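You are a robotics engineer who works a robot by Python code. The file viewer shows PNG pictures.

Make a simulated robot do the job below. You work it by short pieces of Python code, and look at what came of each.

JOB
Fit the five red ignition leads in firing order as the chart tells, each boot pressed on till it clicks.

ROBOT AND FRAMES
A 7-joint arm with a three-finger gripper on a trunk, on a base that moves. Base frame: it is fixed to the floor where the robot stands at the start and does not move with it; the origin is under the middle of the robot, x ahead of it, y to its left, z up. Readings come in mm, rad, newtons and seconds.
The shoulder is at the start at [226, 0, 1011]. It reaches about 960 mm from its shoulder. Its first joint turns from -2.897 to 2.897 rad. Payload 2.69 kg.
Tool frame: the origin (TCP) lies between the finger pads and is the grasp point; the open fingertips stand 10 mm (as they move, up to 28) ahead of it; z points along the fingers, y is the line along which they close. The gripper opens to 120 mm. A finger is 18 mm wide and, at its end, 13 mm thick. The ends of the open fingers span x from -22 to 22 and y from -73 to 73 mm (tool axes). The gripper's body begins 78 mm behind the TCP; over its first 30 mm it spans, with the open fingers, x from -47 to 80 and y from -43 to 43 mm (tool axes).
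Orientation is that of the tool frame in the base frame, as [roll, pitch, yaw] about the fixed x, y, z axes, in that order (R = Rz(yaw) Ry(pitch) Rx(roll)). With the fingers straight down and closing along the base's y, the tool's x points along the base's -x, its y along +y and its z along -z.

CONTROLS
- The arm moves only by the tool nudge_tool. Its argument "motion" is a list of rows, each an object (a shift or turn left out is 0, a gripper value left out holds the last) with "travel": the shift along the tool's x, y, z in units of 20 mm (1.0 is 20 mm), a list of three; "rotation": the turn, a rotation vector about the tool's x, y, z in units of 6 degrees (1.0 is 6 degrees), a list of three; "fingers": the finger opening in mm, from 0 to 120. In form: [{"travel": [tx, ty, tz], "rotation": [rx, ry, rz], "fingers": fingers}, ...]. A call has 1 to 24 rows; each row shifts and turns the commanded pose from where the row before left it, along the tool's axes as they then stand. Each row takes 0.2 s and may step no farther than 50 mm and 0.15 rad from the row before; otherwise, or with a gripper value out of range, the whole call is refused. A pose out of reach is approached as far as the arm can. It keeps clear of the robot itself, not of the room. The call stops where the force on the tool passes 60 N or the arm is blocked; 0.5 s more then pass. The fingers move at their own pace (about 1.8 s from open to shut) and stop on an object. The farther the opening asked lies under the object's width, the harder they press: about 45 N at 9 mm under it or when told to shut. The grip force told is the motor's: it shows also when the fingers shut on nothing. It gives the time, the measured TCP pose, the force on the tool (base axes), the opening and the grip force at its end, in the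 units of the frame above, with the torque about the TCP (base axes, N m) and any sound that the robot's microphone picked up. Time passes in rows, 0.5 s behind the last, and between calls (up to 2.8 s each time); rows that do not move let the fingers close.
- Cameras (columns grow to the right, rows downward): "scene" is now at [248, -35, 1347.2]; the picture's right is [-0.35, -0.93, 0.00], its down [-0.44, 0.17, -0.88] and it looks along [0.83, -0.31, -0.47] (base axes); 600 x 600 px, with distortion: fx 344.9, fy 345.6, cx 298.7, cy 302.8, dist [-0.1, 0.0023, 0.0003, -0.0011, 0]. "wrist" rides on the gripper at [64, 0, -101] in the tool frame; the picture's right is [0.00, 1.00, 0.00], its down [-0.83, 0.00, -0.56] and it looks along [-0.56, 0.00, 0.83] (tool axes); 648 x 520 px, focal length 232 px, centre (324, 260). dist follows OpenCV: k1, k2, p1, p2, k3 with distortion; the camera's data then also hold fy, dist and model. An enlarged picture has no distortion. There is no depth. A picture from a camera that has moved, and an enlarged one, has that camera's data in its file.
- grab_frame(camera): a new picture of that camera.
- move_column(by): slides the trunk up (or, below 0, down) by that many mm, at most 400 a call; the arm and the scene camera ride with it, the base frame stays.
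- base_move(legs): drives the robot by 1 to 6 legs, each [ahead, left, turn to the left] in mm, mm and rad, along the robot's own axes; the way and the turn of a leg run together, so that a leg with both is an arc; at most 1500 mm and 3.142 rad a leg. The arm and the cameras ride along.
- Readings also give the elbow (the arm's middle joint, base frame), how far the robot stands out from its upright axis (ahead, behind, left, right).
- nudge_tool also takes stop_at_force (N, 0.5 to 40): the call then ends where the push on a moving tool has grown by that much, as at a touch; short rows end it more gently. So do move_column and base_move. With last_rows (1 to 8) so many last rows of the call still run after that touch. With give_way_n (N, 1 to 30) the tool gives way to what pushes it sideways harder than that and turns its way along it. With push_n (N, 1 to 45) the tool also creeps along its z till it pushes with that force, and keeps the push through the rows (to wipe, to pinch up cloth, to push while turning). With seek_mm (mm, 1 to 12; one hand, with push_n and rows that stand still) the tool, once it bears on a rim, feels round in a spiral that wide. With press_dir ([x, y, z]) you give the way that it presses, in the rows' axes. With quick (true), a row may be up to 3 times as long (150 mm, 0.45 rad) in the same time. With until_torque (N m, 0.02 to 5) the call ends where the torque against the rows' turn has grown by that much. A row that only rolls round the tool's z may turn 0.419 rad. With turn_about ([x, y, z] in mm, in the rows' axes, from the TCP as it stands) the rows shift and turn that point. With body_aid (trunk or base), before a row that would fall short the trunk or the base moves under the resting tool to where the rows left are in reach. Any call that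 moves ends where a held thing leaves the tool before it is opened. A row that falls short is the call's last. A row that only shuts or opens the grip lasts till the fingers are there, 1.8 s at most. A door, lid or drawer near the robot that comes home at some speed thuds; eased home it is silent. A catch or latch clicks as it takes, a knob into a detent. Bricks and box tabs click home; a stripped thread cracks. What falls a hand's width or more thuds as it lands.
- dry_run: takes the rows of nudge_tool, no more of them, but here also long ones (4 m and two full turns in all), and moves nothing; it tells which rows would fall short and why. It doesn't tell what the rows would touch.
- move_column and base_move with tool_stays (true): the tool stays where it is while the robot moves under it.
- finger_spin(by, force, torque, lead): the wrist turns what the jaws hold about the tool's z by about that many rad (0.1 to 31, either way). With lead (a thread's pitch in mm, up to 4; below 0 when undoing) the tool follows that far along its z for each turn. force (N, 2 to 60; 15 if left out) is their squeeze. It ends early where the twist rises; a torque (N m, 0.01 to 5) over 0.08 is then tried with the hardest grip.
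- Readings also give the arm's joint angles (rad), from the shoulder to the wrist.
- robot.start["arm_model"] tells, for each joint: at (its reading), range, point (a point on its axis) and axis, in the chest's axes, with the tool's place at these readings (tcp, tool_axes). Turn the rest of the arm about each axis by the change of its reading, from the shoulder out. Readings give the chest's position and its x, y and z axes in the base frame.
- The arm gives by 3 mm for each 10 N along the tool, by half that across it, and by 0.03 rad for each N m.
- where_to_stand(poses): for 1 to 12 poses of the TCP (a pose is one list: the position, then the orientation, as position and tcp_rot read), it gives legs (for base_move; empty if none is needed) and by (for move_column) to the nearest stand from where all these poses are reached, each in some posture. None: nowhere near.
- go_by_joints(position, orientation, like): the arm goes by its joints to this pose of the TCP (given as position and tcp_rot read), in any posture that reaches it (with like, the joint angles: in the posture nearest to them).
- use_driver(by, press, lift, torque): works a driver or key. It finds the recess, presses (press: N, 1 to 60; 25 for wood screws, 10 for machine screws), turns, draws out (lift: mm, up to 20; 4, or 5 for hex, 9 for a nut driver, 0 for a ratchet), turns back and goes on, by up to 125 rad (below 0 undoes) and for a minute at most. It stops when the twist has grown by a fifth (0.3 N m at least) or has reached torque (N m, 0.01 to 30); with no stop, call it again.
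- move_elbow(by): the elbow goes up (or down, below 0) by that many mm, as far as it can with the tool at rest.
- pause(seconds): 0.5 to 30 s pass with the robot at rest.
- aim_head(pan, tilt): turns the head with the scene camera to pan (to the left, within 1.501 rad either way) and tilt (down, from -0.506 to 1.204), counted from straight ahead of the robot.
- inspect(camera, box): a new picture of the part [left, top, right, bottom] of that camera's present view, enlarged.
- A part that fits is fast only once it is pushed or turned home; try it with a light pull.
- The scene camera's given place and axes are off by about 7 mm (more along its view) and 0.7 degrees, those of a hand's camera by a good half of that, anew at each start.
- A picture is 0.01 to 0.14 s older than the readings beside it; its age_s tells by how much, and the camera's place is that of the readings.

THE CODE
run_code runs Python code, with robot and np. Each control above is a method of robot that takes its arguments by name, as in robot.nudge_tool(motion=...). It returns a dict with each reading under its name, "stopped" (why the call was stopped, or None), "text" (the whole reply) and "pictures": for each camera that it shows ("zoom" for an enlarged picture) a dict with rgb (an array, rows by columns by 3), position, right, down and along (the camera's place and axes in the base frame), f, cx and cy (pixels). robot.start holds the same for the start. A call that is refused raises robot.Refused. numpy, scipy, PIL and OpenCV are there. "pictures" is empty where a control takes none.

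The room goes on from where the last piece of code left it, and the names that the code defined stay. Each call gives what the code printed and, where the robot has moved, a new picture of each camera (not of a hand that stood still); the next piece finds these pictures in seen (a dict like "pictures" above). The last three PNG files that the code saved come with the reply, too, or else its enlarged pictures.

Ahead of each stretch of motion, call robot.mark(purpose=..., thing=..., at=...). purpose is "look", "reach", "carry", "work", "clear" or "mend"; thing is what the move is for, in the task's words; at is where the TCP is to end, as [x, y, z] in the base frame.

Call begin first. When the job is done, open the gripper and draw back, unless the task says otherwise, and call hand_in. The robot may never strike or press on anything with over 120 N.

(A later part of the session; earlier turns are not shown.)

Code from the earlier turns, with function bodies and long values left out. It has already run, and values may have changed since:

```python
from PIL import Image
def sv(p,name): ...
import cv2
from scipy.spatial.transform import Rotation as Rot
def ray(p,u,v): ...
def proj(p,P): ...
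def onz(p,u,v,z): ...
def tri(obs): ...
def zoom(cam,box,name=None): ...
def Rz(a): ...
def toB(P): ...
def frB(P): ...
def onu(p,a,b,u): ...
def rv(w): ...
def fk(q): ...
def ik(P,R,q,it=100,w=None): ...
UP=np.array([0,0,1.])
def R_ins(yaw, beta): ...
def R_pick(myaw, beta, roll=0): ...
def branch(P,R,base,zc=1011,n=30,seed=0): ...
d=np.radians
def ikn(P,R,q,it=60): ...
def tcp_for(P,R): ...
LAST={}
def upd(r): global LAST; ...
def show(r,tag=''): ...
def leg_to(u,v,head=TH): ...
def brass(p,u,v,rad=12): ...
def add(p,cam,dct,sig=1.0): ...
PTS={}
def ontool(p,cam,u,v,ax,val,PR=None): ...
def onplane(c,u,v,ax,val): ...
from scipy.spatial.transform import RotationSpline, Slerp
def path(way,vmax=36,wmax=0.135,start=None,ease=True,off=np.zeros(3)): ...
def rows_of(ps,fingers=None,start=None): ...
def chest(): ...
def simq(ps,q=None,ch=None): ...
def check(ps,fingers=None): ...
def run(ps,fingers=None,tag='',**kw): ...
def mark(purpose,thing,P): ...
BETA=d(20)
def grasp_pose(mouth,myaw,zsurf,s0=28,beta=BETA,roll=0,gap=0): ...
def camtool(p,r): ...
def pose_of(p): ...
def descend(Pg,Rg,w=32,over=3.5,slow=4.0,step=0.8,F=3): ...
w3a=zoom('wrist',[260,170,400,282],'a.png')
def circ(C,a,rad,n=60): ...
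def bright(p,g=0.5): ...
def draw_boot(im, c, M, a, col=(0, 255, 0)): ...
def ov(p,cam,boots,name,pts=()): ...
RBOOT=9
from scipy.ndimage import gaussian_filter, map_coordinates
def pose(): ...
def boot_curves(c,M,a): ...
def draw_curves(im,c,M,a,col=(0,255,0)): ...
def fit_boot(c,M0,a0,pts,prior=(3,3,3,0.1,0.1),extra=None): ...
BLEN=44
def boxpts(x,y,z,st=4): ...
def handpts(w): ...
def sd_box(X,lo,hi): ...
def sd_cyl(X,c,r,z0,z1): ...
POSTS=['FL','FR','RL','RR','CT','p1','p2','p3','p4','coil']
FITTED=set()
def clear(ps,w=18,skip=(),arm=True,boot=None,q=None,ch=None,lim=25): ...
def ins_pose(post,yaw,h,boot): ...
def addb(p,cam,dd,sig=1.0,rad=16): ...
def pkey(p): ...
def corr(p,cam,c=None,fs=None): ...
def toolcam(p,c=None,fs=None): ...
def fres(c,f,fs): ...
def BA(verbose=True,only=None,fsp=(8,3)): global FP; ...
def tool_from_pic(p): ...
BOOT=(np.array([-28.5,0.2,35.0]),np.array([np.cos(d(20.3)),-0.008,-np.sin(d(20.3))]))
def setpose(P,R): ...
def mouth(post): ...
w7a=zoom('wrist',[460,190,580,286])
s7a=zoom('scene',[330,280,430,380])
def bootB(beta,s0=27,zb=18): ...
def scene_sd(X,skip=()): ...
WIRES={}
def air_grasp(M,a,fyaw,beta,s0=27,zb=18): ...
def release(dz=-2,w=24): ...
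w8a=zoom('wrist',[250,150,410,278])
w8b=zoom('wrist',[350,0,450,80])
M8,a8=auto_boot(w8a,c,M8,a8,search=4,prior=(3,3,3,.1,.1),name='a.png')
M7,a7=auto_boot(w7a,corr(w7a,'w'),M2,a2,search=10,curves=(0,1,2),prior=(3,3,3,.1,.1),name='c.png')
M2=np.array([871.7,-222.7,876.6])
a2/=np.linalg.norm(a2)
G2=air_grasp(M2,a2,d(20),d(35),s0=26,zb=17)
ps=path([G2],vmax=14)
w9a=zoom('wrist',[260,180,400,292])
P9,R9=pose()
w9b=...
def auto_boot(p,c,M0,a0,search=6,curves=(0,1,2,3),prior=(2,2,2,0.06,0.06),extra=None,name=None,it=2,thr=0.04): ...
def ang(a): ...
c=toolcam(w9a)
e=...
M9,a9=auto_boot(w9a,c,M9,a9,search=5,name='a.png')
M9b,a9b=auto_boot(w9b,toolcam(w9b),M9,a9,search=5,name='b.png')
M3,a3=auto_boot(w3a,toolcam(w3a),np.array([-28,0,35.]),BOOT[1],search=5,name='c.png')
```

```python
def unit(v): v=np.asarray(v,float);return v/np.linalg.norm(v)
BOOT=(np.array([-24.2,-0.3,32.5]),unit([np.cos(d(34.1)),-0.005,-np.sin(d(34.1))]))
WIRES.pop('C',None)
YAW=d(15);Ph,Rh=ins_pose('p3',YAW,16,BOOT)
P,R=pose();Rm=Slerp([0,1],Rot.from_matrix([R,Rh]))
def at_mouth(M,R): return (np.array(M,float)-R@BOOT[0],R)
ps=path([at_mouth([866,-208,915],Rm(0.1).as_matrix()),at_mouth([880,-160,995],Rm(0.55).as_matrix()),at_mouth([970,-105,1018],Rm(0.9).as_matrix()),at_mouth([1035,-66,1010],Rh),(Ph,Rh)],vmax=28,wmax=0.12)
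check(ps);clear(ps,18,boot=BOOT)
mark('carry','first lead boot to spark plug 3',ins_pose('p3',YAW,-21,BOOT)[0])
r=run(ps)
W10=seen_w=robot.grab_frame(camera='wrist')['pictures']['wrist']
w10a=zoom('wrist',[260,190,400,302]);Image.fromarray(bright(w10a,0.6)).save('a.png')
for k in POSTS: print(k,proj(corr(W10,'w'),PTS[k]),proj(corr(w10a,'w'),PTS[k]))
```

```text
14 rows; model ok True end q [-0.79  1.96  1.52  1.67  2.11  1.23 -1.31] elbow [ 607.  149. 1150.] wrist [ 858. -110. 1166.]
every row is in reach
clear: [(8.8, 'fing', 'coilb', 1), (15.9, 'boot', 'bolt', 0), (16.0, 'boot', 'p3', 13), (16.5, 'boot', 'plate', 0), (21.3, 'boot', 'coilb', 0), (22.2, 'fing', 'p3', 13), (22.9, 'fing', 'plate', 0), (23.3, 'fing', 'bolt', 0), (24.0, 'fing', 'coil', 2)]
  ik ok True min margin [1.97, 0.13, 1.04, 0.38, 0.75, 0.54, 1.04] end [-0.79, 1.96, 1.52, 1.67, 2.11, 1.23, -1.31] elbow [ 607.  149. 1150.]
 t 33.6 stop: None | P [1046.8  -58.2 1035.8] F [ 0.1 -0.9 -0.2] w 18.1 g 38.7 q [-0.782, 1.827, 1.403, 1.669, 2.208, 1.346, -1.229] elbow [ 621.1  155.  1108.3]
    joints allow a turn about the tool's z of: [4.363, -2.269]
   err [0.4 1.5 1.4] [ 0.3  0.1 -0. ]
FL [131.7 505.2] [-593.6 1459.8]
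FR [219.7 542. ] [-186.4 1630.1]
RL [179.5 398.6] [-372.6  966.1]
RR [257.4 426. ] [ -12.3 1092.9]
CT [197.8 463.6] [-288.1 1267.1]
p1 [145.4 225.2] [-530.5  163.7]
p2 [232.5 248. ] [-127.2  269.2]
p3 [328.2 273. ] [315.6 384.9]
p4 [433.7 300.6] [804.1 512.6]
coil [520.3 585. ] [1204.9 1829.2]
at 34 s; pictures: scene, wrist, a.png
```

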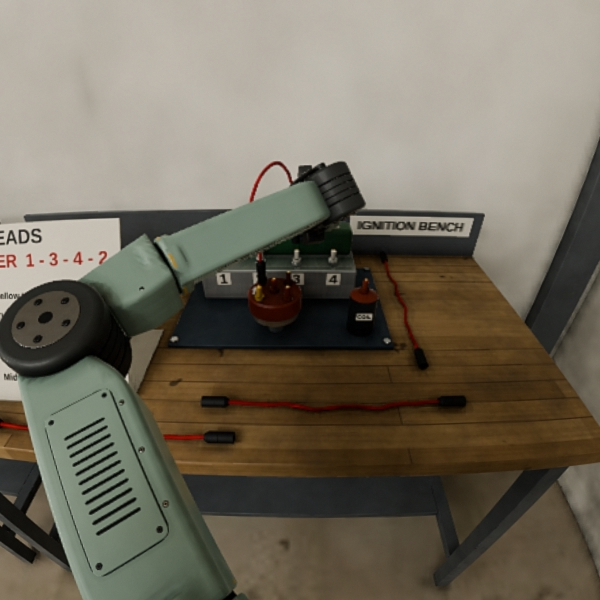

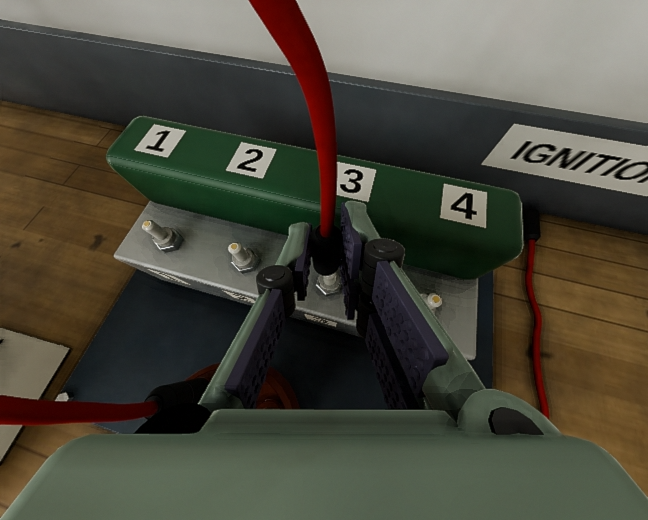

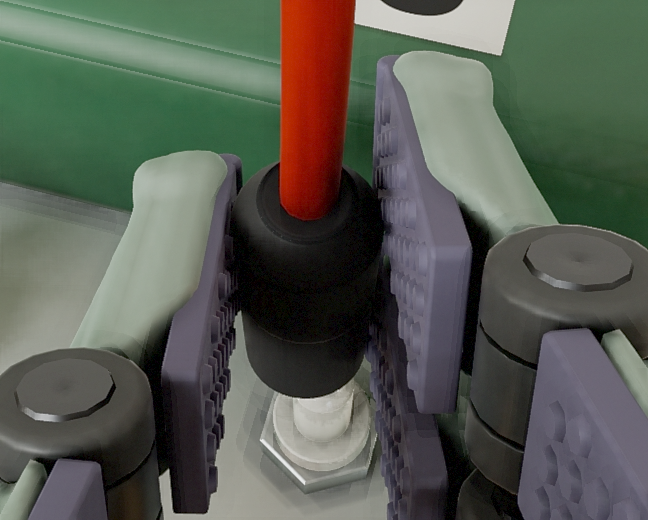

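```python
def post_obs(cam,names,half=18,show_name='b.png',sig=2.0,commit=True):
    """zoom on each predicted post tip, find the brass disc"""
    full=robot.grab_frame(camera=cam)['pictures'][cam];k=cam[0];tiles=[];found={}
    Hh,Ww=np.asarray(full['rgb']).shape[:2]
    for n in names:
        x=proj(corr(full,k),PTS[n]);hw=54 if k=='w' else 50;hh=hw*Hh/Ww
        if not(4<x[0]<Ww-4 and 4<x[1]<Hh-4): print(n,'outside');continue
        l=np.clip(x[0]-hw,0,Ww-2*hw);t=np.clip(x[1]-hh,0,Hh-2*hh)
        z=zoom(cam,[l,t,l+2*hw,t+2*hh]);x=proj(corr(z,k),PTS[n]);im=np.asarray(z['rgb']).astype(float)
        r_,g_,b_=im[...,0],im[...,1],im[...,2]
        m=((r_>70)&(g_/(r_+1)>0.66)&(g_/(r_+1)<0.93)&(b_/(r_+1)<0.62)&(b_/(r_+1)>0.15)).astype('uint8')
        m=cv2.morphologyEx(m,cv2.MORPH_OPEN,np.ones((3,3),'uint8'))
        nn,lab,st,cen=cv2.connectedComponentsWithStats(m)
        dist=np.linalg.norm(PTS[n]-corr(z,k)['position']);rad=2.7*z['f']/dist
        cand=[(np.linalg.norm(cen[i]-x),i) for i in range(1,nn) if 0.25*rad**2<st[i,4]<12*rad**2]
        o=bright(z,0.7)
        if cand and min(cand)[0]<40:
            c_=cen[min(cand)[1]];found[n]=(z,c_);cv2.circle(o,tuple((c_*16).astype(int)),24,(255,0,255),-1,cv2.LINE_AA,4);print(n,'pred',x,'seen',c_)
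        else: print(n,'not found',x)
        cv2.circle(o,tuple((x*16).astype(int)),20,(0,255,255),-1,cv2.LINE_AA,4)
        o=np.pad(o,((70,70),(70,70),(0,0)));xi,yi=int(x[0])+70,int(x[1])+70;tiles.append(o[yi-70:yi+70,xi-70:xi+70])
    if tiles: Image.fromarray(np.hstack(tiles)).resize((280*len(tiles),280)).save(show_name)
    if commit:
        for n,(z,c_) in found.items(): add(z,k,{n:c_},sig)
    return found,full
f,full=post_obs('wrist',['p1','p2','p4'])
M10,a10=auto_boot(w10a,toolcam(w10a),*BOOT,search=5,prior=(.7,.7,.7,.02,.02),name='a.png');print(M10,ang(a10))
s10=zoom('scene',[250,200,350,300]);Image.fromarray(bright(s10,0.6)).save('c.png')
BA(only=POSTS)
Pt,Rt=tool_from_pic(full);print(Pt,pose()[0],'mouth-post',Pt+Rt@BOOT[0]-PTS['p3'],np.degrees(np.arcsin((Rt@BOOT[1])[:2])))
```

```text
p1 pred [323.9 260. ] seen [331.9 250.4]
p2 pred [324.2 259.9] seen [332.4 250.2]
p4 pred [324.2 260.1] seen [338.1 251.6]
boot fit n [10, 10, 14, 8, 0] rms 0.28 sd [0.3 0.  0.3] [0.1 0.2]
[-24.4  -0.2  32.7] [ -0.2 -34.1]
cal {'s': array([-3.6, -1.6, 19.2, -5.5, -0.9, -1.8]), 'w': array([-1.1, -3.8,  0.5, -1.5, -3.5,  1.7])} [ 7.4 25.9  0.4  9. ] {'s': np.float64(6.127902254607939), 'w': np.float64(0.7391166491029489)} [1.5 1.6 3.5 2.3 2.3 1.7 0.3 0.5 0.7 2.3 1.8 1.6 0.7 0.8 0.2 0.1 5.4 2.5] cost 29.110095029180602
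last pe [array([ 0.8,  0. , -0.2, -0.3,  0.9,  0. ]), array([-0.7, -0. ,  0.1, -0. , -0.9, -0.3]), array([-0.2,  0.2,  0.2, -0.3, -0.4, -0.3])]
FL [906.1  10.8 987.6] [0.5 0.4 0.6]
FR [905.4 -40.  987.6] [0.5 0.4 0.6]
RL [956.9  10.  987.6] [0.6 0.4 0.6]
RR [956.2 -40.7 987.6] [0.6 0.4 0.6]
CT [931.1 -15.  987.5] [0.5 0.4 0.6]
p1 [1062.3  102.8  980.4] [0.9 0.6 0.7]
p2 [1061.3   23.1  980.4] [0.8 0.5 0.7]
p3 [1060.3  -56.6  980.4] [0.8 0.5 0.7]
p4 [1059.3 -136.3  980.5] [0.8 0.6 0.7]
coil [ 929.3 -185.   987.3] [0.8 0.6 0.8]
rms 0.49341234313683935 [('CT', 'w', array([-2.6, -0. ]))]
[1046.6  -57.8 1036.2] [1046.8  -58.2 1035.8] mouth-post [-1.   2.9 17.6] [ 0.1 -0.3]
at 34 s; pictures: b.png, a.png, c.png
```

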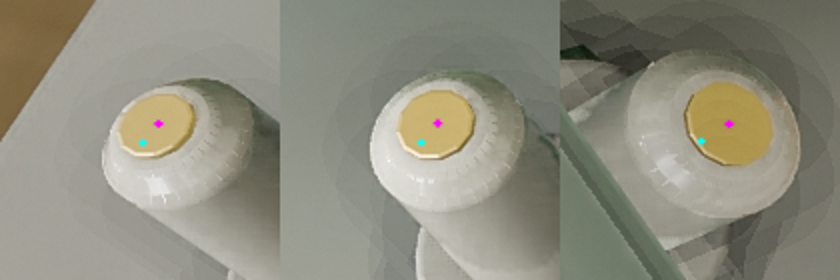

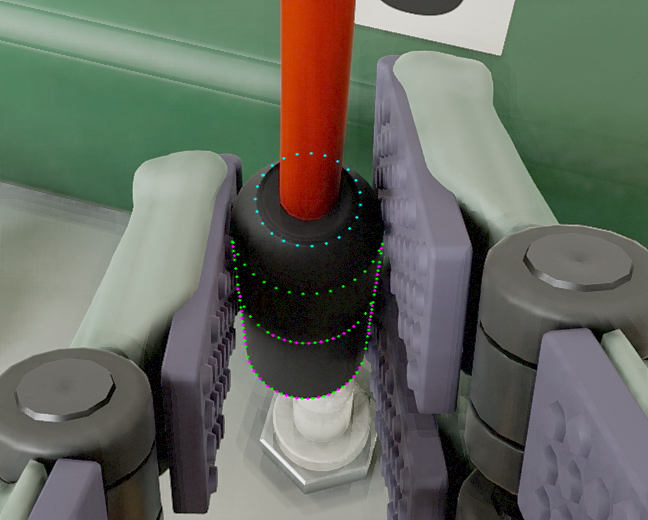

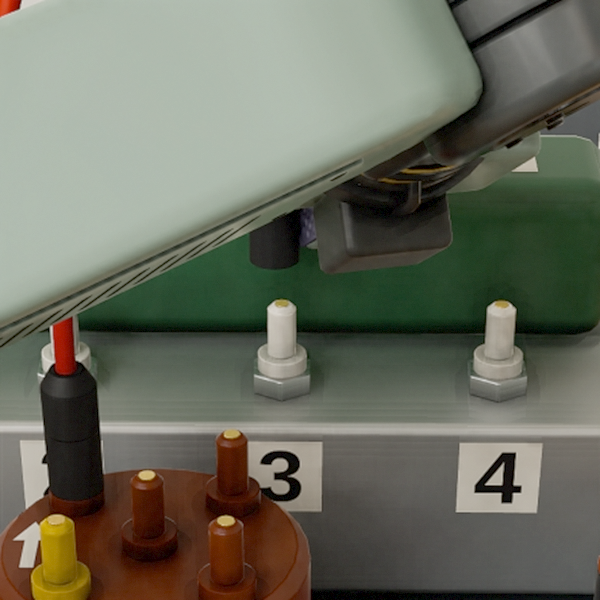

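```python
def press(post,thing,h0=None,end=-27,F=20):
    P,R=pose();h=(P+R@BOOT[0]-PTS[post])[2]
    hs=[x for x in (h-5,h-9) if x>5.5]+[4,2,0,-2,-4,-6.5,-9,-11.5,-14,-16]+list(np.arange(-17.5,end-0.1,-1.5))
    ps=[ins_pose(post,YAW,x,BOOT) for x in hs]
    mark('work',thing,ins_pose(post,YAW,-21,BOOT)[0])
    r=run(ps,stop_at_force=F);print(mouth(post),r['ft_torque']);return r
def pull(post,N=4):
    P,R=pose();F=toB(LAST['contact_force']);dz=F[2]*0.48+N*0.55
    lat=np.clip(F[:2]*0.1,-0.5,0.5)
    ps=[(P+[lat[0],lat[1],z],R) for z in (dz*0.35,dz*0.7,dz*0.9,dz,dz,dz)]
    r=run(ps);print(mouth(post));return r
setpose(Pt,Rt)
r=press('p3','press the boot on spark plug 3')
w=zoom('wrist',[260,190,400,302]);Image.fromarray(bright(w,0.6)).save('a.png')
```

```text
t 37.9 stop: None | P [1047.5  -61.3  997.7] F [1.7 3.8 9.4] w 18.1 g 39.5 q [-0.782, 1.775, 1.456, 1.71, 2.29, 1.326, -1.295] elbow [ 623.5  160.1 1087.6]
    joints allow a turn about the tool's z of: [4.538, -2.269] / heard: snap
   err [-0.  -0.8  5.6] [ 0.1 -0.7  0.2]
(array([  0.4,  -0.7, -20.8]), array([-0.7, -0.1])) [0.11, -0.24, 0.07]
at 38 s; pictures: scene, wrist, a.png
```

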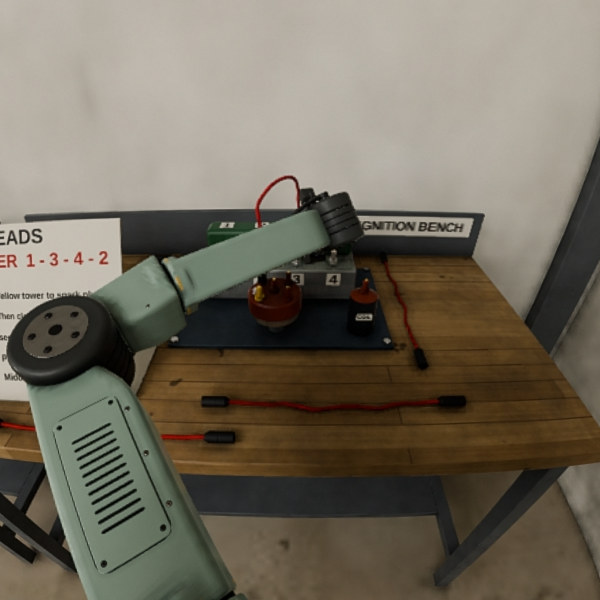

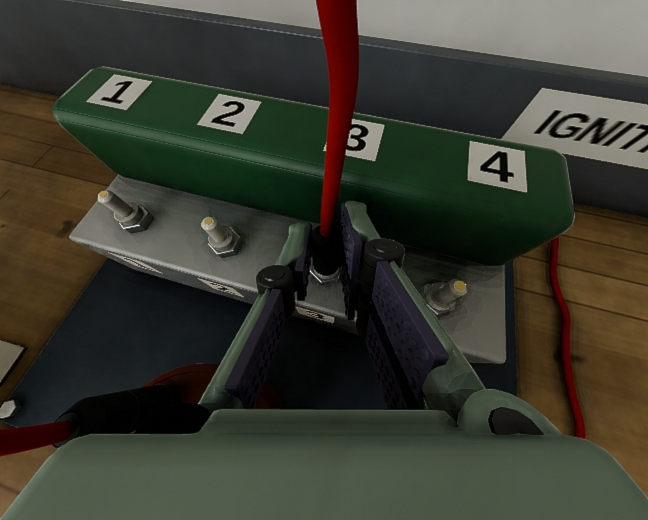

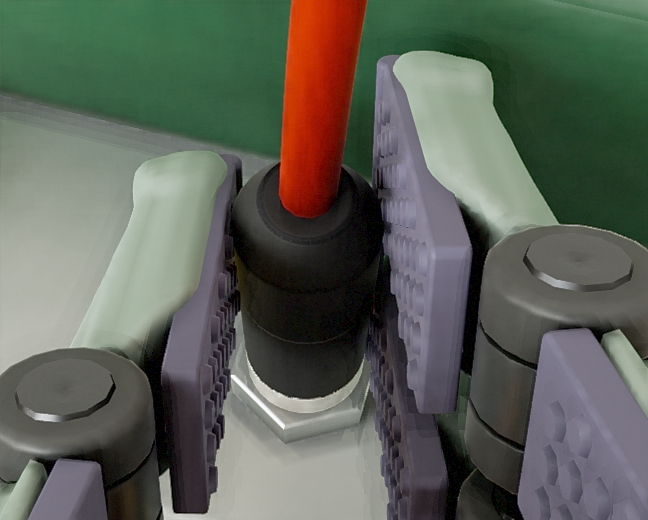

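```python
r=pull('p3',4.5)
s11=zoom('scene',[340,220,460,380]);Image.fromarray(bright(s11,0.6)).save('a.png')
```

```text
t 39.2 stop: None | P [1048.6  -60.7  998.1] F [-0.9  2.9 -0.3] w 18.1 g 39.6 q [-0.778, 1.778, 1.452, 1.7, 2.272, 1.332, -1.283] elbow [ 626.2  157.4 1090.1]
    mean force: [0.74, 3.8, -0.51] / joints allow a turn about the tool's z of: [4.538, -2.269]
   err [ 0.9  0.2 -6.7] [-0.1  0.8  0. ]
(array([  0.9,  -0.1, -20.7]), array([ 0.2, -0. ]))
at 39 s; pictures: scene, wrist, a.png
```

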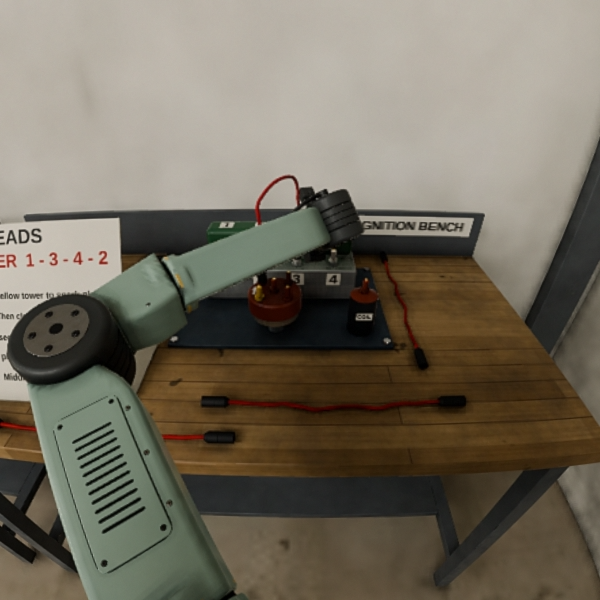

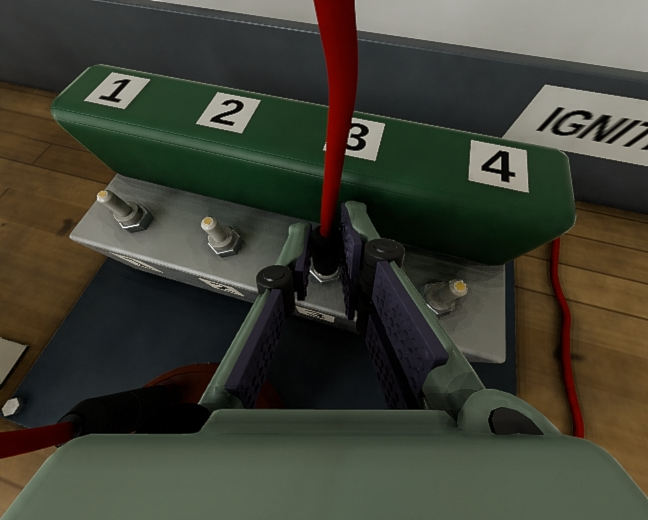

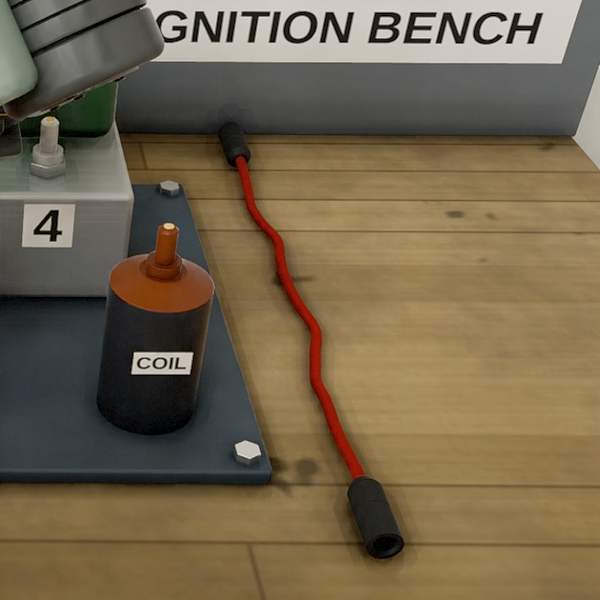

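```python
P,R=pose()
r=run([(P+[0,0.3,z],R) for z in (1.3,2.5,2.5,2.5)]);print(mouth('p3'))
def pull(post,N=4):
    P,R=pose();F=toB(LAST['contact_force']);dz=max(0,(P+R@BOOT[0]-PTS[post])[2]+26.5)+3.2 if not LAST.get('stopped') else F[2]*0.55+2.5
    lat=np.clip(F[:2]*0.1,-0.5,0.5)
    ps=[(P+[lat[0],lat[1],z],R) for z in (dz*0.35,dz*0.7,dz*0.9,dz,dz,dz)]
    r=run(ps);print(mouth(post));return r
flat=lambda M,a:[(M[2]-871)/0.3,a[2]/0.005]
c=corr(w7a,'w');Md=onz(c,600,322,871);Ed=onz(c,402,222,871);print(Md,Ed)
MD,aD=auto_boot(w7a,c,Md,unit(Ed-Md),search=10,curves=(0,1,2,3),prior=(4,4,4,.1,.1),extra=flat,name='a.png');print(MD,aD*100)
c=corr(s7a,'s');print(onz(c,560,510,871),onz(c,522,409,871))
c=corr(s11,'s');print('D wire',[onz(c,u,v,866).round() for u,v in [(356,475),(316,370),(314,325),(280,250),(250,200),(241,160),(229,130)]])
```

```text
t 40.1 stop: None | P [1048.7  -60.6  997.9] F [-1.2  4.2 -1.8] w 18.1 g 38.6 q [-0.778, 1.778, 1.45, 1.698, 2.269, 1.332, -1.281] elbow [ 624.   157.9 1089. ]
    mean force: [0.57, 4.19, -2.62] / joints allow a turn about the tool's z of: [4.363, -2.269]
   err [ 0.1 -0.2 -2.6] [-0.1  0.2  0.1]
(array([  0.9,  -0. , -20.8]), array([0.3, 0. ]))
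[ 821.8 -288.5  871. ] [ 865.6 -287.2  871. ]
boot fit n [14, 14, 14, 11, 0] rms 0.35 sd [0.1 0.4 0.3] [0.4 0.3]
[ 821.6 -288.1  870.7] [100.   -1.6   0.3]
[ 822.3 -286.8  871. ] [ 866.6 -287.8  871. ]
D wire [array([ 877., -289.,  866.]), array([ 965., -291.,  866.]), array([1009., -301.,  866.]), array([1093., -299.,  866.]), array([1158., -293.,  866.]), array([1215., -299.,  866.]), array([1263., -299.,  866.])]
at 40 s; pictures: scene, wrist, a.png
```

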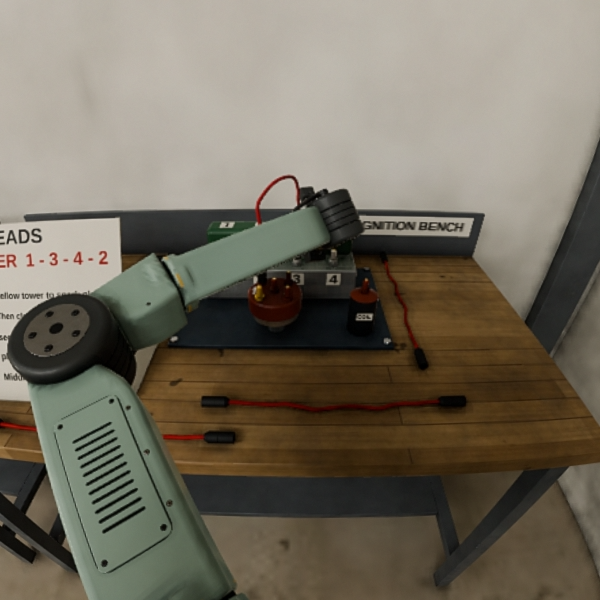

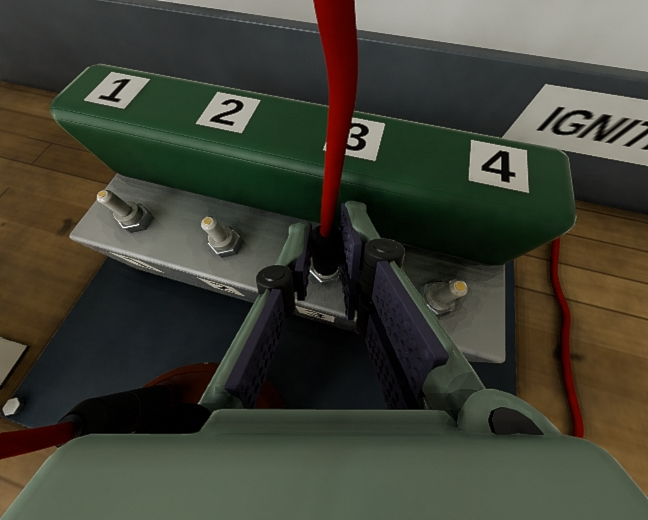

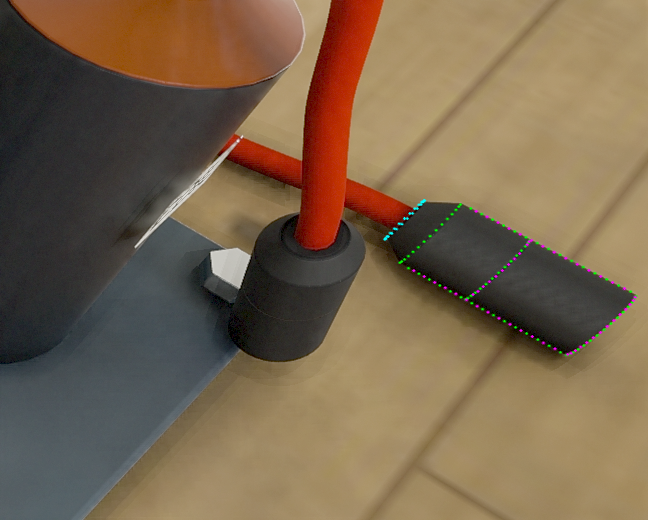

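```python
FITTED.add('p3')
def arch(A,B,top,bulge=(0,0)):
    A=PTS[A]+UP*23;B=PTS[B]+UP*23;t=np.linspace(0,np.pi,90)
    xy=A[:2]+np.outer((1-np.cos(t))/2,(B-A)[:2])+np.outer(np.sin(t)**2,bulge);z=A[2]+(B[2]-A[2])*(1-np.cos(t))/2+(top-(A[2]+B[2])/2)*np.sin(t)**0.8
    return np.c_[xy,z]
WIRES['w1']=(arch('RL','p3',1150),5)
S=seen['scene'];im=np.asarray(S['rgb']).copy()
for x in proj(corr(S,'s'),WIRES['w1'][0]): cv2.circle(im,tuple((x*16).astype(int)),8,(0,255,0),-1,cv2.LINE_AA,4)
Image.fromarray(im[150:330,200:380]).resize((720,720)).save('a.png')
def grasp_pose(mouth,myaw,zc=871,s0=29,beta=BETA,roll=d(4)):
    R=R_pick(myaw,beta,roll);m=np.array([np.cos(myaw),np.sin(myaw),0])
    G=np.array([mouth[0],mouth[1],zc])-m*s0
    depth=(RBOOT+16*np.sin(roll)-22*np.sin(beta))/np.cos(beta)
    return G-R[:,2]*(27.5-depth),R
Pg,Rg=grasp_pose([821.8,-287.7],d(179));print(Pg)
P,R=pose();Rm=Slerp([0,1],Rot.from_matrix([R,Rg]))
def plan(P,R):
    return path([(P-R[:,2]*32+UP*4,R),(np.array([975,-150,1050.]),Rm(0.25).as_matrix()),(np.array([885,-275,1020.]),Rm(0.7).as_matrix()),(Pg+UP*38,Rg)],vmax=32,wmax=0.125)
ps=plan(P,R);check(ps);clear(ps[1:],26);clear(ps[4:],36)
```

```text
[ 859.3 -286.7  894.2]
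15 rows; model ok True end q [-0.23  1.66  1.31  1.14  1.25  1.99 -1.02] elbow [ 705.  -16. 1055.] wrist [ 940. -273. 1153.]
every row is in reach
clear: [(17.6, 'fing', 'w1', 0), (18.5, 'fing', 'p3', 0)]
  ik ok True min margin [2.06, 0.26, 1.19, 0.81, 0.7, 0.01, 1.73] end [-0.23, 1.66, 1.31, 1.14, 1.25, 1.99, -1.02] elbow [ 705.  -16. 1055.]
clear: []
  ik ok True min margin [2.24, 0.25, 1.25, 0.97, 1.03, 0.02, 1.84] end [-0.23, 1.67, 1.31, 1.14, 1.24, 1.99, -1.02] elbow [ 705.  -16. 1055.]
at 40 s; pictures: scene, wrist, a.png
```

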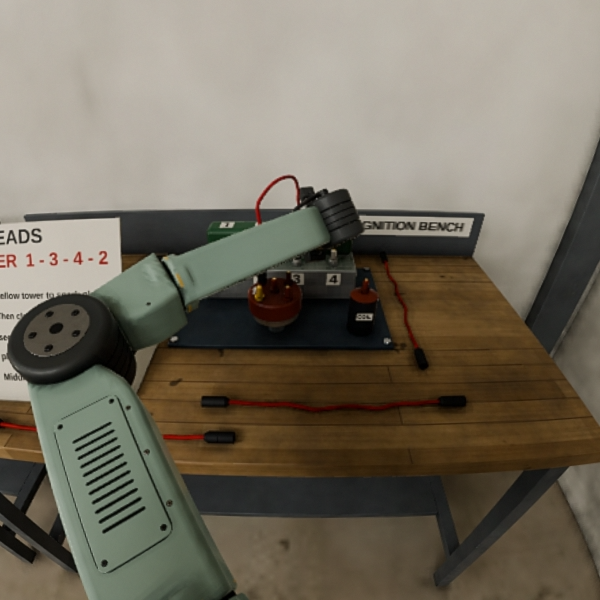

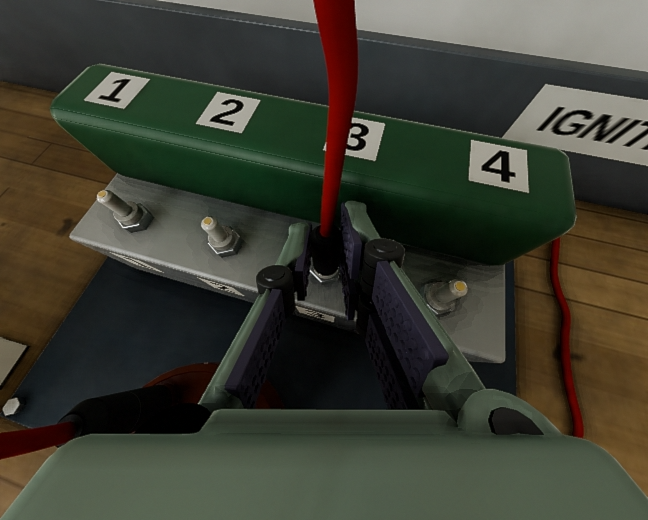

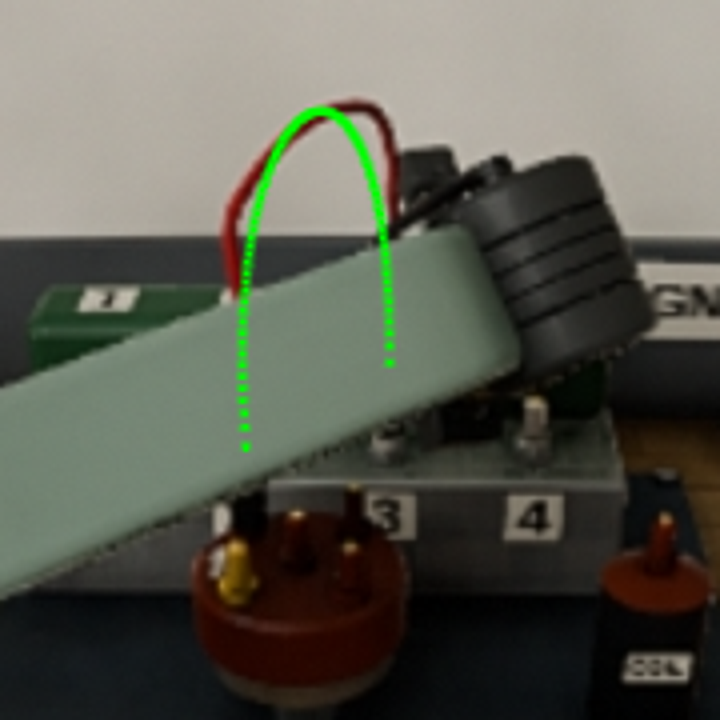

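```python
P,R=pose();mark('clear','first lead boot on spark plug 3',P-R[:,2]*32)
release(-2,26)
P,R=pose();ps=plan(P,R)
mark('reach','second lead, near boot',Pg)
r=run(ps,[26,26,26]+[34]*(len(ps)-3))
wa=zoom('wrist',[260,160,400,272]);c=corr(wa,'w')
MD2,aD2=auto_boot(wa,c,np.array([821.8,-287.7,871]),unit([1,-0.016,0]),search=14,curves=(0,1,2),prior=(3,3,3,.1,.1),extra=flat)
MD2,aD2=auto_boot(wa,c,MD2,aD2,search=4,prior=(3,3,3,.1,.1),extra=flat,name='a.png');print(MD2,aD2*100)
```

```text
release t 40.8 stop: None | P [1046.2  -63.5  998.2] F [-0.2  0.1 -0.5] w 25.7 g 0.1 q [-0.78, 1.777, 1.449, 1.707, 2.276, 1.332, -1.293] elbow [ 624.8  159.4 1090.4]
    joints allow a turn about the tool's z of: [4.538, -2.269]
 t 44.3 stop: None | P [ 860.  -286.   933.4] F [ 0.5 -0.1  0.9] w 33.5 g 0.0 q [-0.248, 1.817, 1.538, 1.134, 1.035, 1.862, -0.946] elbow [ 697.   -11.6 1099.8]
    joints allow a turn about the tool's z of: [4.014, -2.269]
   err [0.7 0.8 1.2] [ 0.  -0.  -0.1]
boot fit n [11, 13, 14, 0, 0] rms 0.28 sd [0.3 0.1 0.3] [0.2 0.3]
boot fit n [11, 13, 14, 9, 0] rms 0.26 sd [0.3 0.1 0.2] [0.2 0.2]
[ 821.7 -287.6  870.8] [100.   -2.2   0.1]
at 44 s; pictures: scene, wrist, a.png
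```

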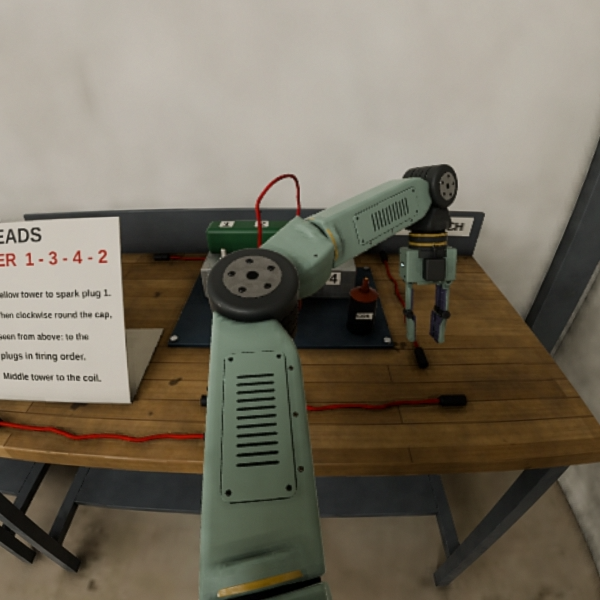

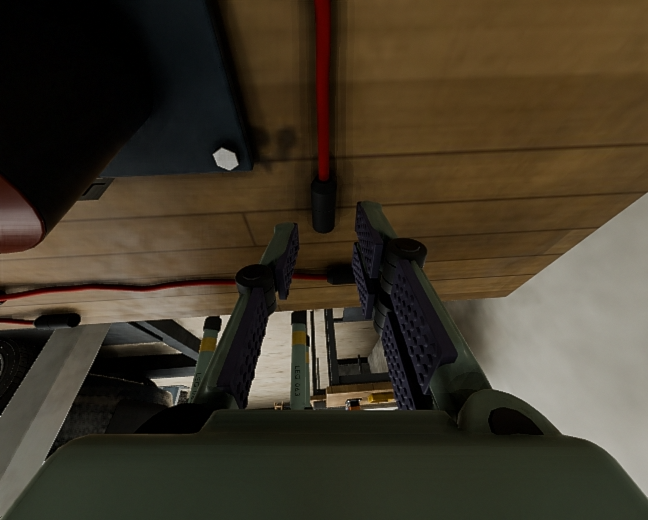

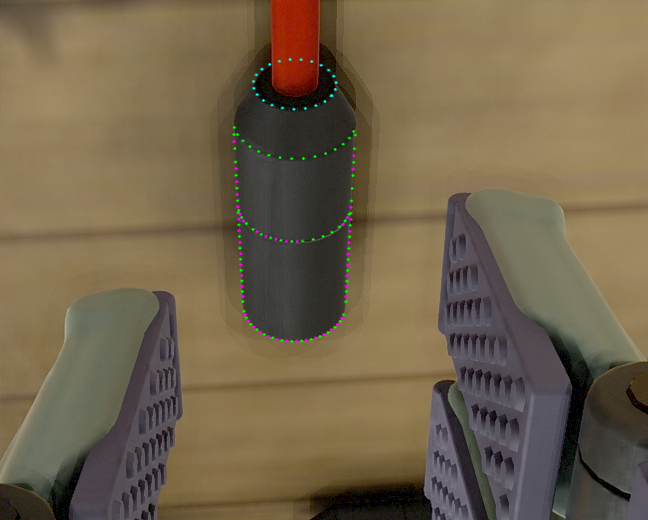

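```python
def bench_grasp(M,a,pic,s0=29,over=2.4,roll=d(4),beta=BETA):
    setpose(*tool_from_pic(pic))
    Pg,Rg=grasp_pose(M,np.arctan2(-a[1],-a[0]),zc=M[2],s0=s0,roll=roll,beta=beta)
    ps=path([(Pg+UP*3,Rg)],vmax=5,ease=False)+[(Pg+UP*z,Rg) for z in np.arange(2,-over-0.01,-1.1)]
    r=run(ps,32,stop_at_force=4)
    w=zoom('wrist',[260,170,400,282]);P,R=pose()
    Mt,at=auto_boot(w,toolcam(w),(M-P)@R,a@R,search=14,curves=(0,1,2),prior=(2,2,2,.04,.04))
    Mt,at=auto_boot(w,toolcam(w),Mt,at,search=4,prior=(2,2,2,.04,.04),name='a.png');print('in tool',Mt,ang(at),'z at x=0',(Mt-at*Mt[0]/at[0])[2].round(1))
    return Mt,at
def close(Mt,at):
    global BOOT
    r=robot.nudge_tool(motion=[dict(fingers=8)]);show(r)
    w=zoom('wrist',[260,170,400,282])
    M0=Mt.copy();M0[1]=0;a0=unit([at[0],0,at[2]])
    BOOT=auto_boot(w,toolcam(w),M0,a0,search=8,prior=(.7,.7,.7,.02,.02),name='b.png');print('BOOT',BOOT[0],ang(BOOT[1]))
Mt,at=bench_grasp(MD2,aD2,wa)
if abs(Mt[1])<3.5 and (Mt-at*Mt[0]/at[0])[2]<26: close(Mt,at)
```

```text
t 47.6 stop: stopped in row 13: the force on the tool changed by as much as was asked; the commanded pose now lies on the row's line, as far along as the tool got | P [ 859.  -286.8  893.1] F [-0.4  0.   0.4] w 31.5 g 0.1 q [-0.264, 1.765, 1.567, 1.182, 1.068, 1.803, -0.948] elbow [ 697.4   -6.2 1079.1]
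    joints allow a turn about the tool's z of: [4.014, -2.269] / stopped in row 13: the force on the tool changed by as much as was asked; the commanded pose now lies on the row's line, as far along as the tool got
   err [-0.2 -0.   1.5] [0.1 0.  0.1]
boot fit n [13, 14, 14, 0, 0] rms 0.25 sd [0.4 0.  0.6] [0.3 1.1]
boot fit n [13, 14, 14, 7, 0] rms 0.31 sd [0.3 0.  0.4] [0.1 0.2]
in tool [-27.5   0.2  35.1] [  0.2 -20. ] z at x=0 25.1
 t 49.1 stop: None | P [ 859.8 -286.9  892.5] F [-0.3 -1.7  0.2] w 17.9 g 40.8 q [-0.262, 1.765, 1.567, 1.178, 1.068, 1.805, -0.948] elbow [ 697.8   -8.1 1080. ]
    mean force: [0.31, -0.22, 0.13] / joints allow a turn about the tool's z of: [4.014, -2.269]
boot fit n [7, 8, 14, 13, 0] rms 0.35 sd [0.3 0.  0.4] [0.1 0.2]
BOOT [-26.9  -0.3  34.9] [  0.2 -19.9]
at 49 s; pictures: scene, wrist, a.png, b.png
```

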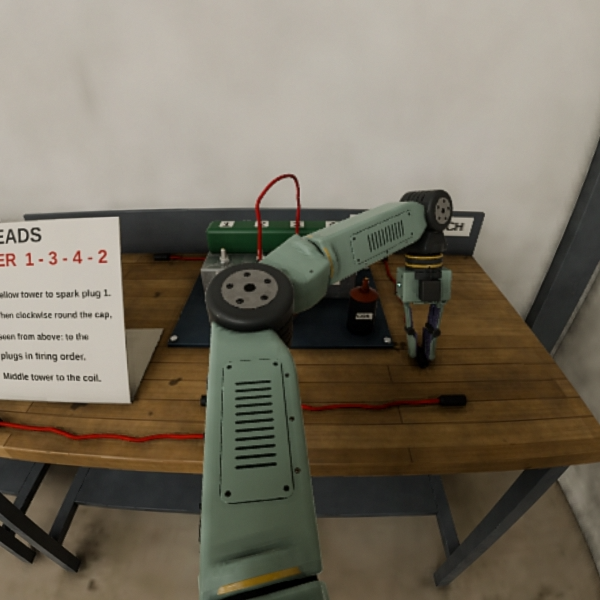

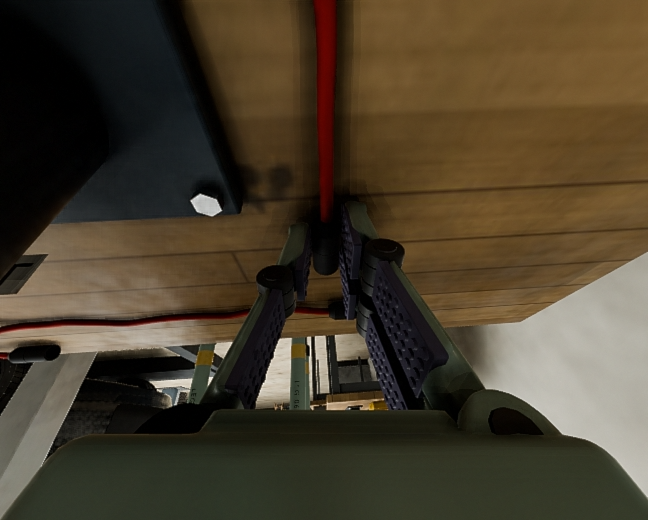

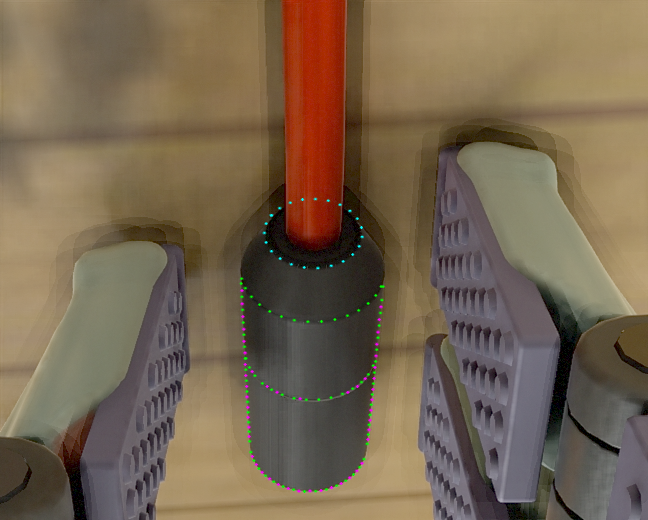

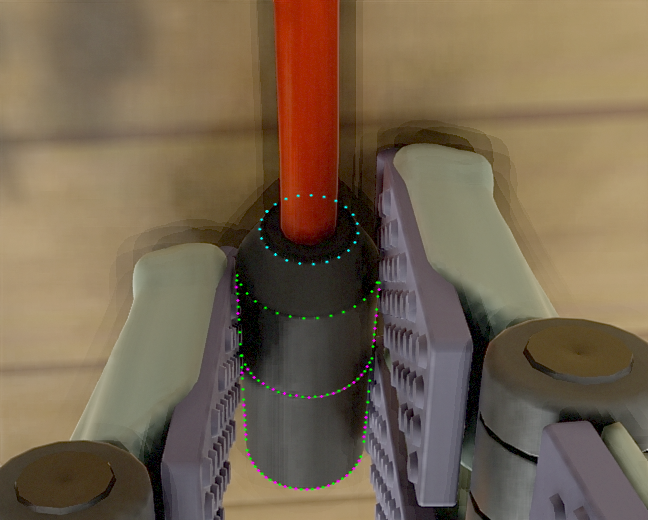

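```python
BOOT=(np.array([-27.1,-0.2,35.0]),unit([np.cos(d(20)),0.002,-np.sin(d(20))]))
for y in(0,8,15,25):
    print(y,end=' ');clear([ins_pose('RR',d(y),-21,BOOT)],25,skip=['RR'],q=[-1,1.7,1.5,2.1,2.4,1.2,-1.5])
YAW=d(12);Ph,Rh=ins_pose('RR',YAW,15,BOOT)
P,R=pose();Rm=Slerp([0,1],Rot.from_matrix([R,Rh]))
ps=path([at_mouth([820,-287,892],Rm(0.03).as_matrix()),at_mouth([812,-255,955],Rm(0.45).as_matrix()),at_mouth([855,-140,1002],Rm(0.85).as_matrix()),at_mouth([928,-58,1010],Rh),(Ph,Rh)],vmax=28,wmax=0.12)
check(ps);clear(ps[2:],18,boot=BOOT)
```

```text
0 clear: [(5.8, 'fing', 'CT', 0), (9.3, 'fing', 'FR', 0), (13.7, 'fing', 'cap', 0), (15.4, 'fing', 'RL', 0), (20.0, 'fing', 'w1', 0), (22.6, 'fing', 'FL', 0)]
  ik ok True min margin [1.64, 0.4, 1.13, 0.31, 0.34, 0.93, 1.6] end [-1.22, 1.76, 1.44, 2.26, 2.52, 1.08, -1.4] elbow [ 504.  255. 1083.]
8 clear: [(4.8, 'fing', 'CT', 0), (13.7, 'fing', 'cap', 0), (14.8, 'fing', 'FR', 0), (15.0, 'fing', 'RL', 0), (20.1, 'fing', 'w1', 0)]
  ik ok True min margin [1.74, 0.37, 1.11, 0.31, 0.32, 0.73, 1.48] end [-1.13, 1.8, 1.45, 2.25, 2.54, 1.28, -1.52] elbow [ 531.  237. 1095.]
15 clear: [(4.3, 'fing', 'CT', 0), (13.6, 'fing', 'FR', 0), (13.7, 'fing', 'cap', 0), (15.3, 'fing', 'RL', 0), (20.4, 'fing', 'w1', 0)]
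  ik ok True min margin [1.82, 0.34, 1.09, 0.34, 0.32, 0.57, 1.39] end [-1.04, 1.83, 1.47, 2.23, 2.54, 1.44, -1.61] elbow [ 556.  218. 1105.]
25 clear: [(4.7, 'fing', 'CT', 0), (12.6, 'fing', 'FR', 0), (13.7, 'fing', 'cap', 0), (17.1, 'fing', 'RL', 0), (22.1, 'fing', 'w1', 0)]
  ik ok True min margin [1.96, 0.31, 1.06, 0.41, 0.35, 0.36, 1.29] end [-0.91, 1.85, 1.51, 2.16, 2.51, 1.65, -1.71] elbow [ 590.  186. 1113.]
19 rows; model ok True end q [-1.12  2.06  1.47  2.21  2.39  1.23 -1.68] elbow [ 520.  206. 1181.] wrist [ 717.  -92. 1121.]
every row is in reach
clear: [(15.0, 'boot', 'RR', 16), (22.3, 'fing', 'w1', 16), (24.1, 'fing', 'RR', 16), (24.8, 'fing', 'RL', 16)]
  ik ok True min margin [1.74, 0.0, 1.05, 0.25, 0.47, 0.31, 1.29] end [-1.12, 2.06, 1.47, 2.21, 2.39, 1.23, -1.68] elbow [ 520.  206. 1181.]
at 49 s; pictures: scene, wrist
```

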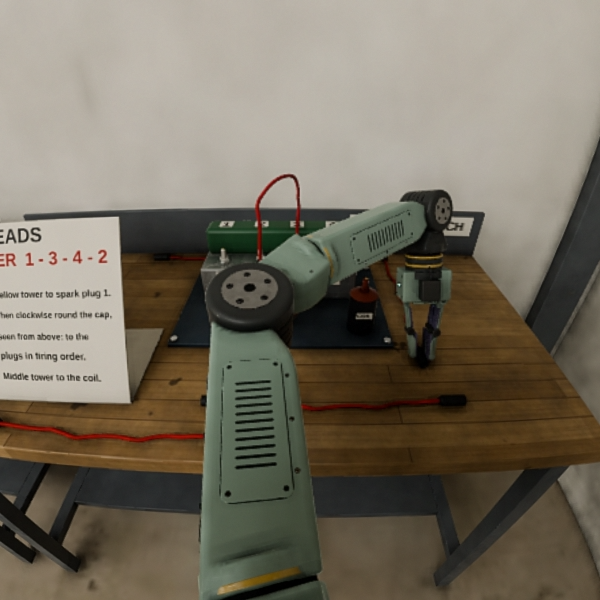

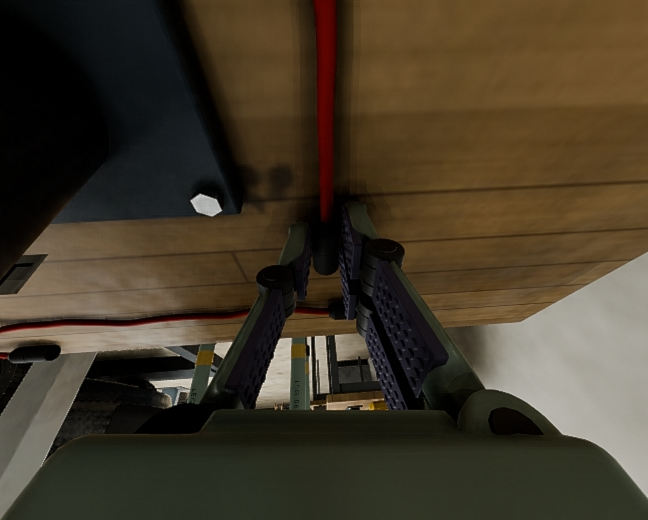

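```python
YAW=d(8);Ph,Rh=ins_pose('RR',YAW,15,BOOT)
P,R=pose();Rm=Slerp([0,1],Rot.from_matrix([R,Rh]))
ps=path([at_mouth([820,-287,892],Rm(0.03).as_matrix()),at_mouth([815,-255,955],Rm(0.45).as_matrix()),at_mouth([860,-140,1002],Rm(0.85).as_matrix()),at_mouth([928,-56,1009],Rh),(Ph,Rh)],vmax=28,wmax=0.12)
mark('carry','second lead boot to the rear-right tower',ins_pose('RR',YAW,-21,BOOT)[0])
r=run(ps)
def hover_fix(post,names,update=True):
    global BOOT
    f,full=post_obs('wrist',names,commit=False)
    w=zoom('wrist',[260,190,400,302])
    Mh,ah=auto_boot(w,toolcam(w),*BOOT,search=6,prior=(.5,.5,.5,.01,.01),name='a.png');print('in hand now',Mh,ang(ah),'was',BOOT[0],ang(BOOT[1]))
    return f,full
f,full=hover_fix('RR',['RR','p2','p4','p1','coil'])
```

```text
t 53.2 stop: None | P [ 932.2  -43.2 1038.7] F [-0.4  0.2  0.2] w 17.9 g 41.1 q [-1.129, 1.799, 1.356, 2.227, 2.459, 1.297, -1.44] elbow [ 529.6  236.2 1099.8]
    joints allow a turn about the tool's z of: [4.712, -2.269]
   err [-0.6  0.9 -1.3] [ 0.1  0.  -0.1]
RR pred [323.8 259.8] seen [329.5 270.8]
p2 pred [324.  259.9] seen [326.  260.8]
p4 pred [323.8 260. ] seen [329.3 261.2]
p1 pred [324.  260.2] seen [325.7 261.5]
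coil pred [323.7 259.9] seen [336.8 268.8]
boot fit n [5, 7, 14, 9, 0] rms 0.25 sd [0.3 0.1 0.3] [0.1 0.2]
in hand now [-27.1  -0.3  34.9] [  0.1 -19.7] was [-27.1  -0.2  35. ] [  0.1 -20. ]
at 53 s; pictures: scene, wrist, b.png, a.png
```

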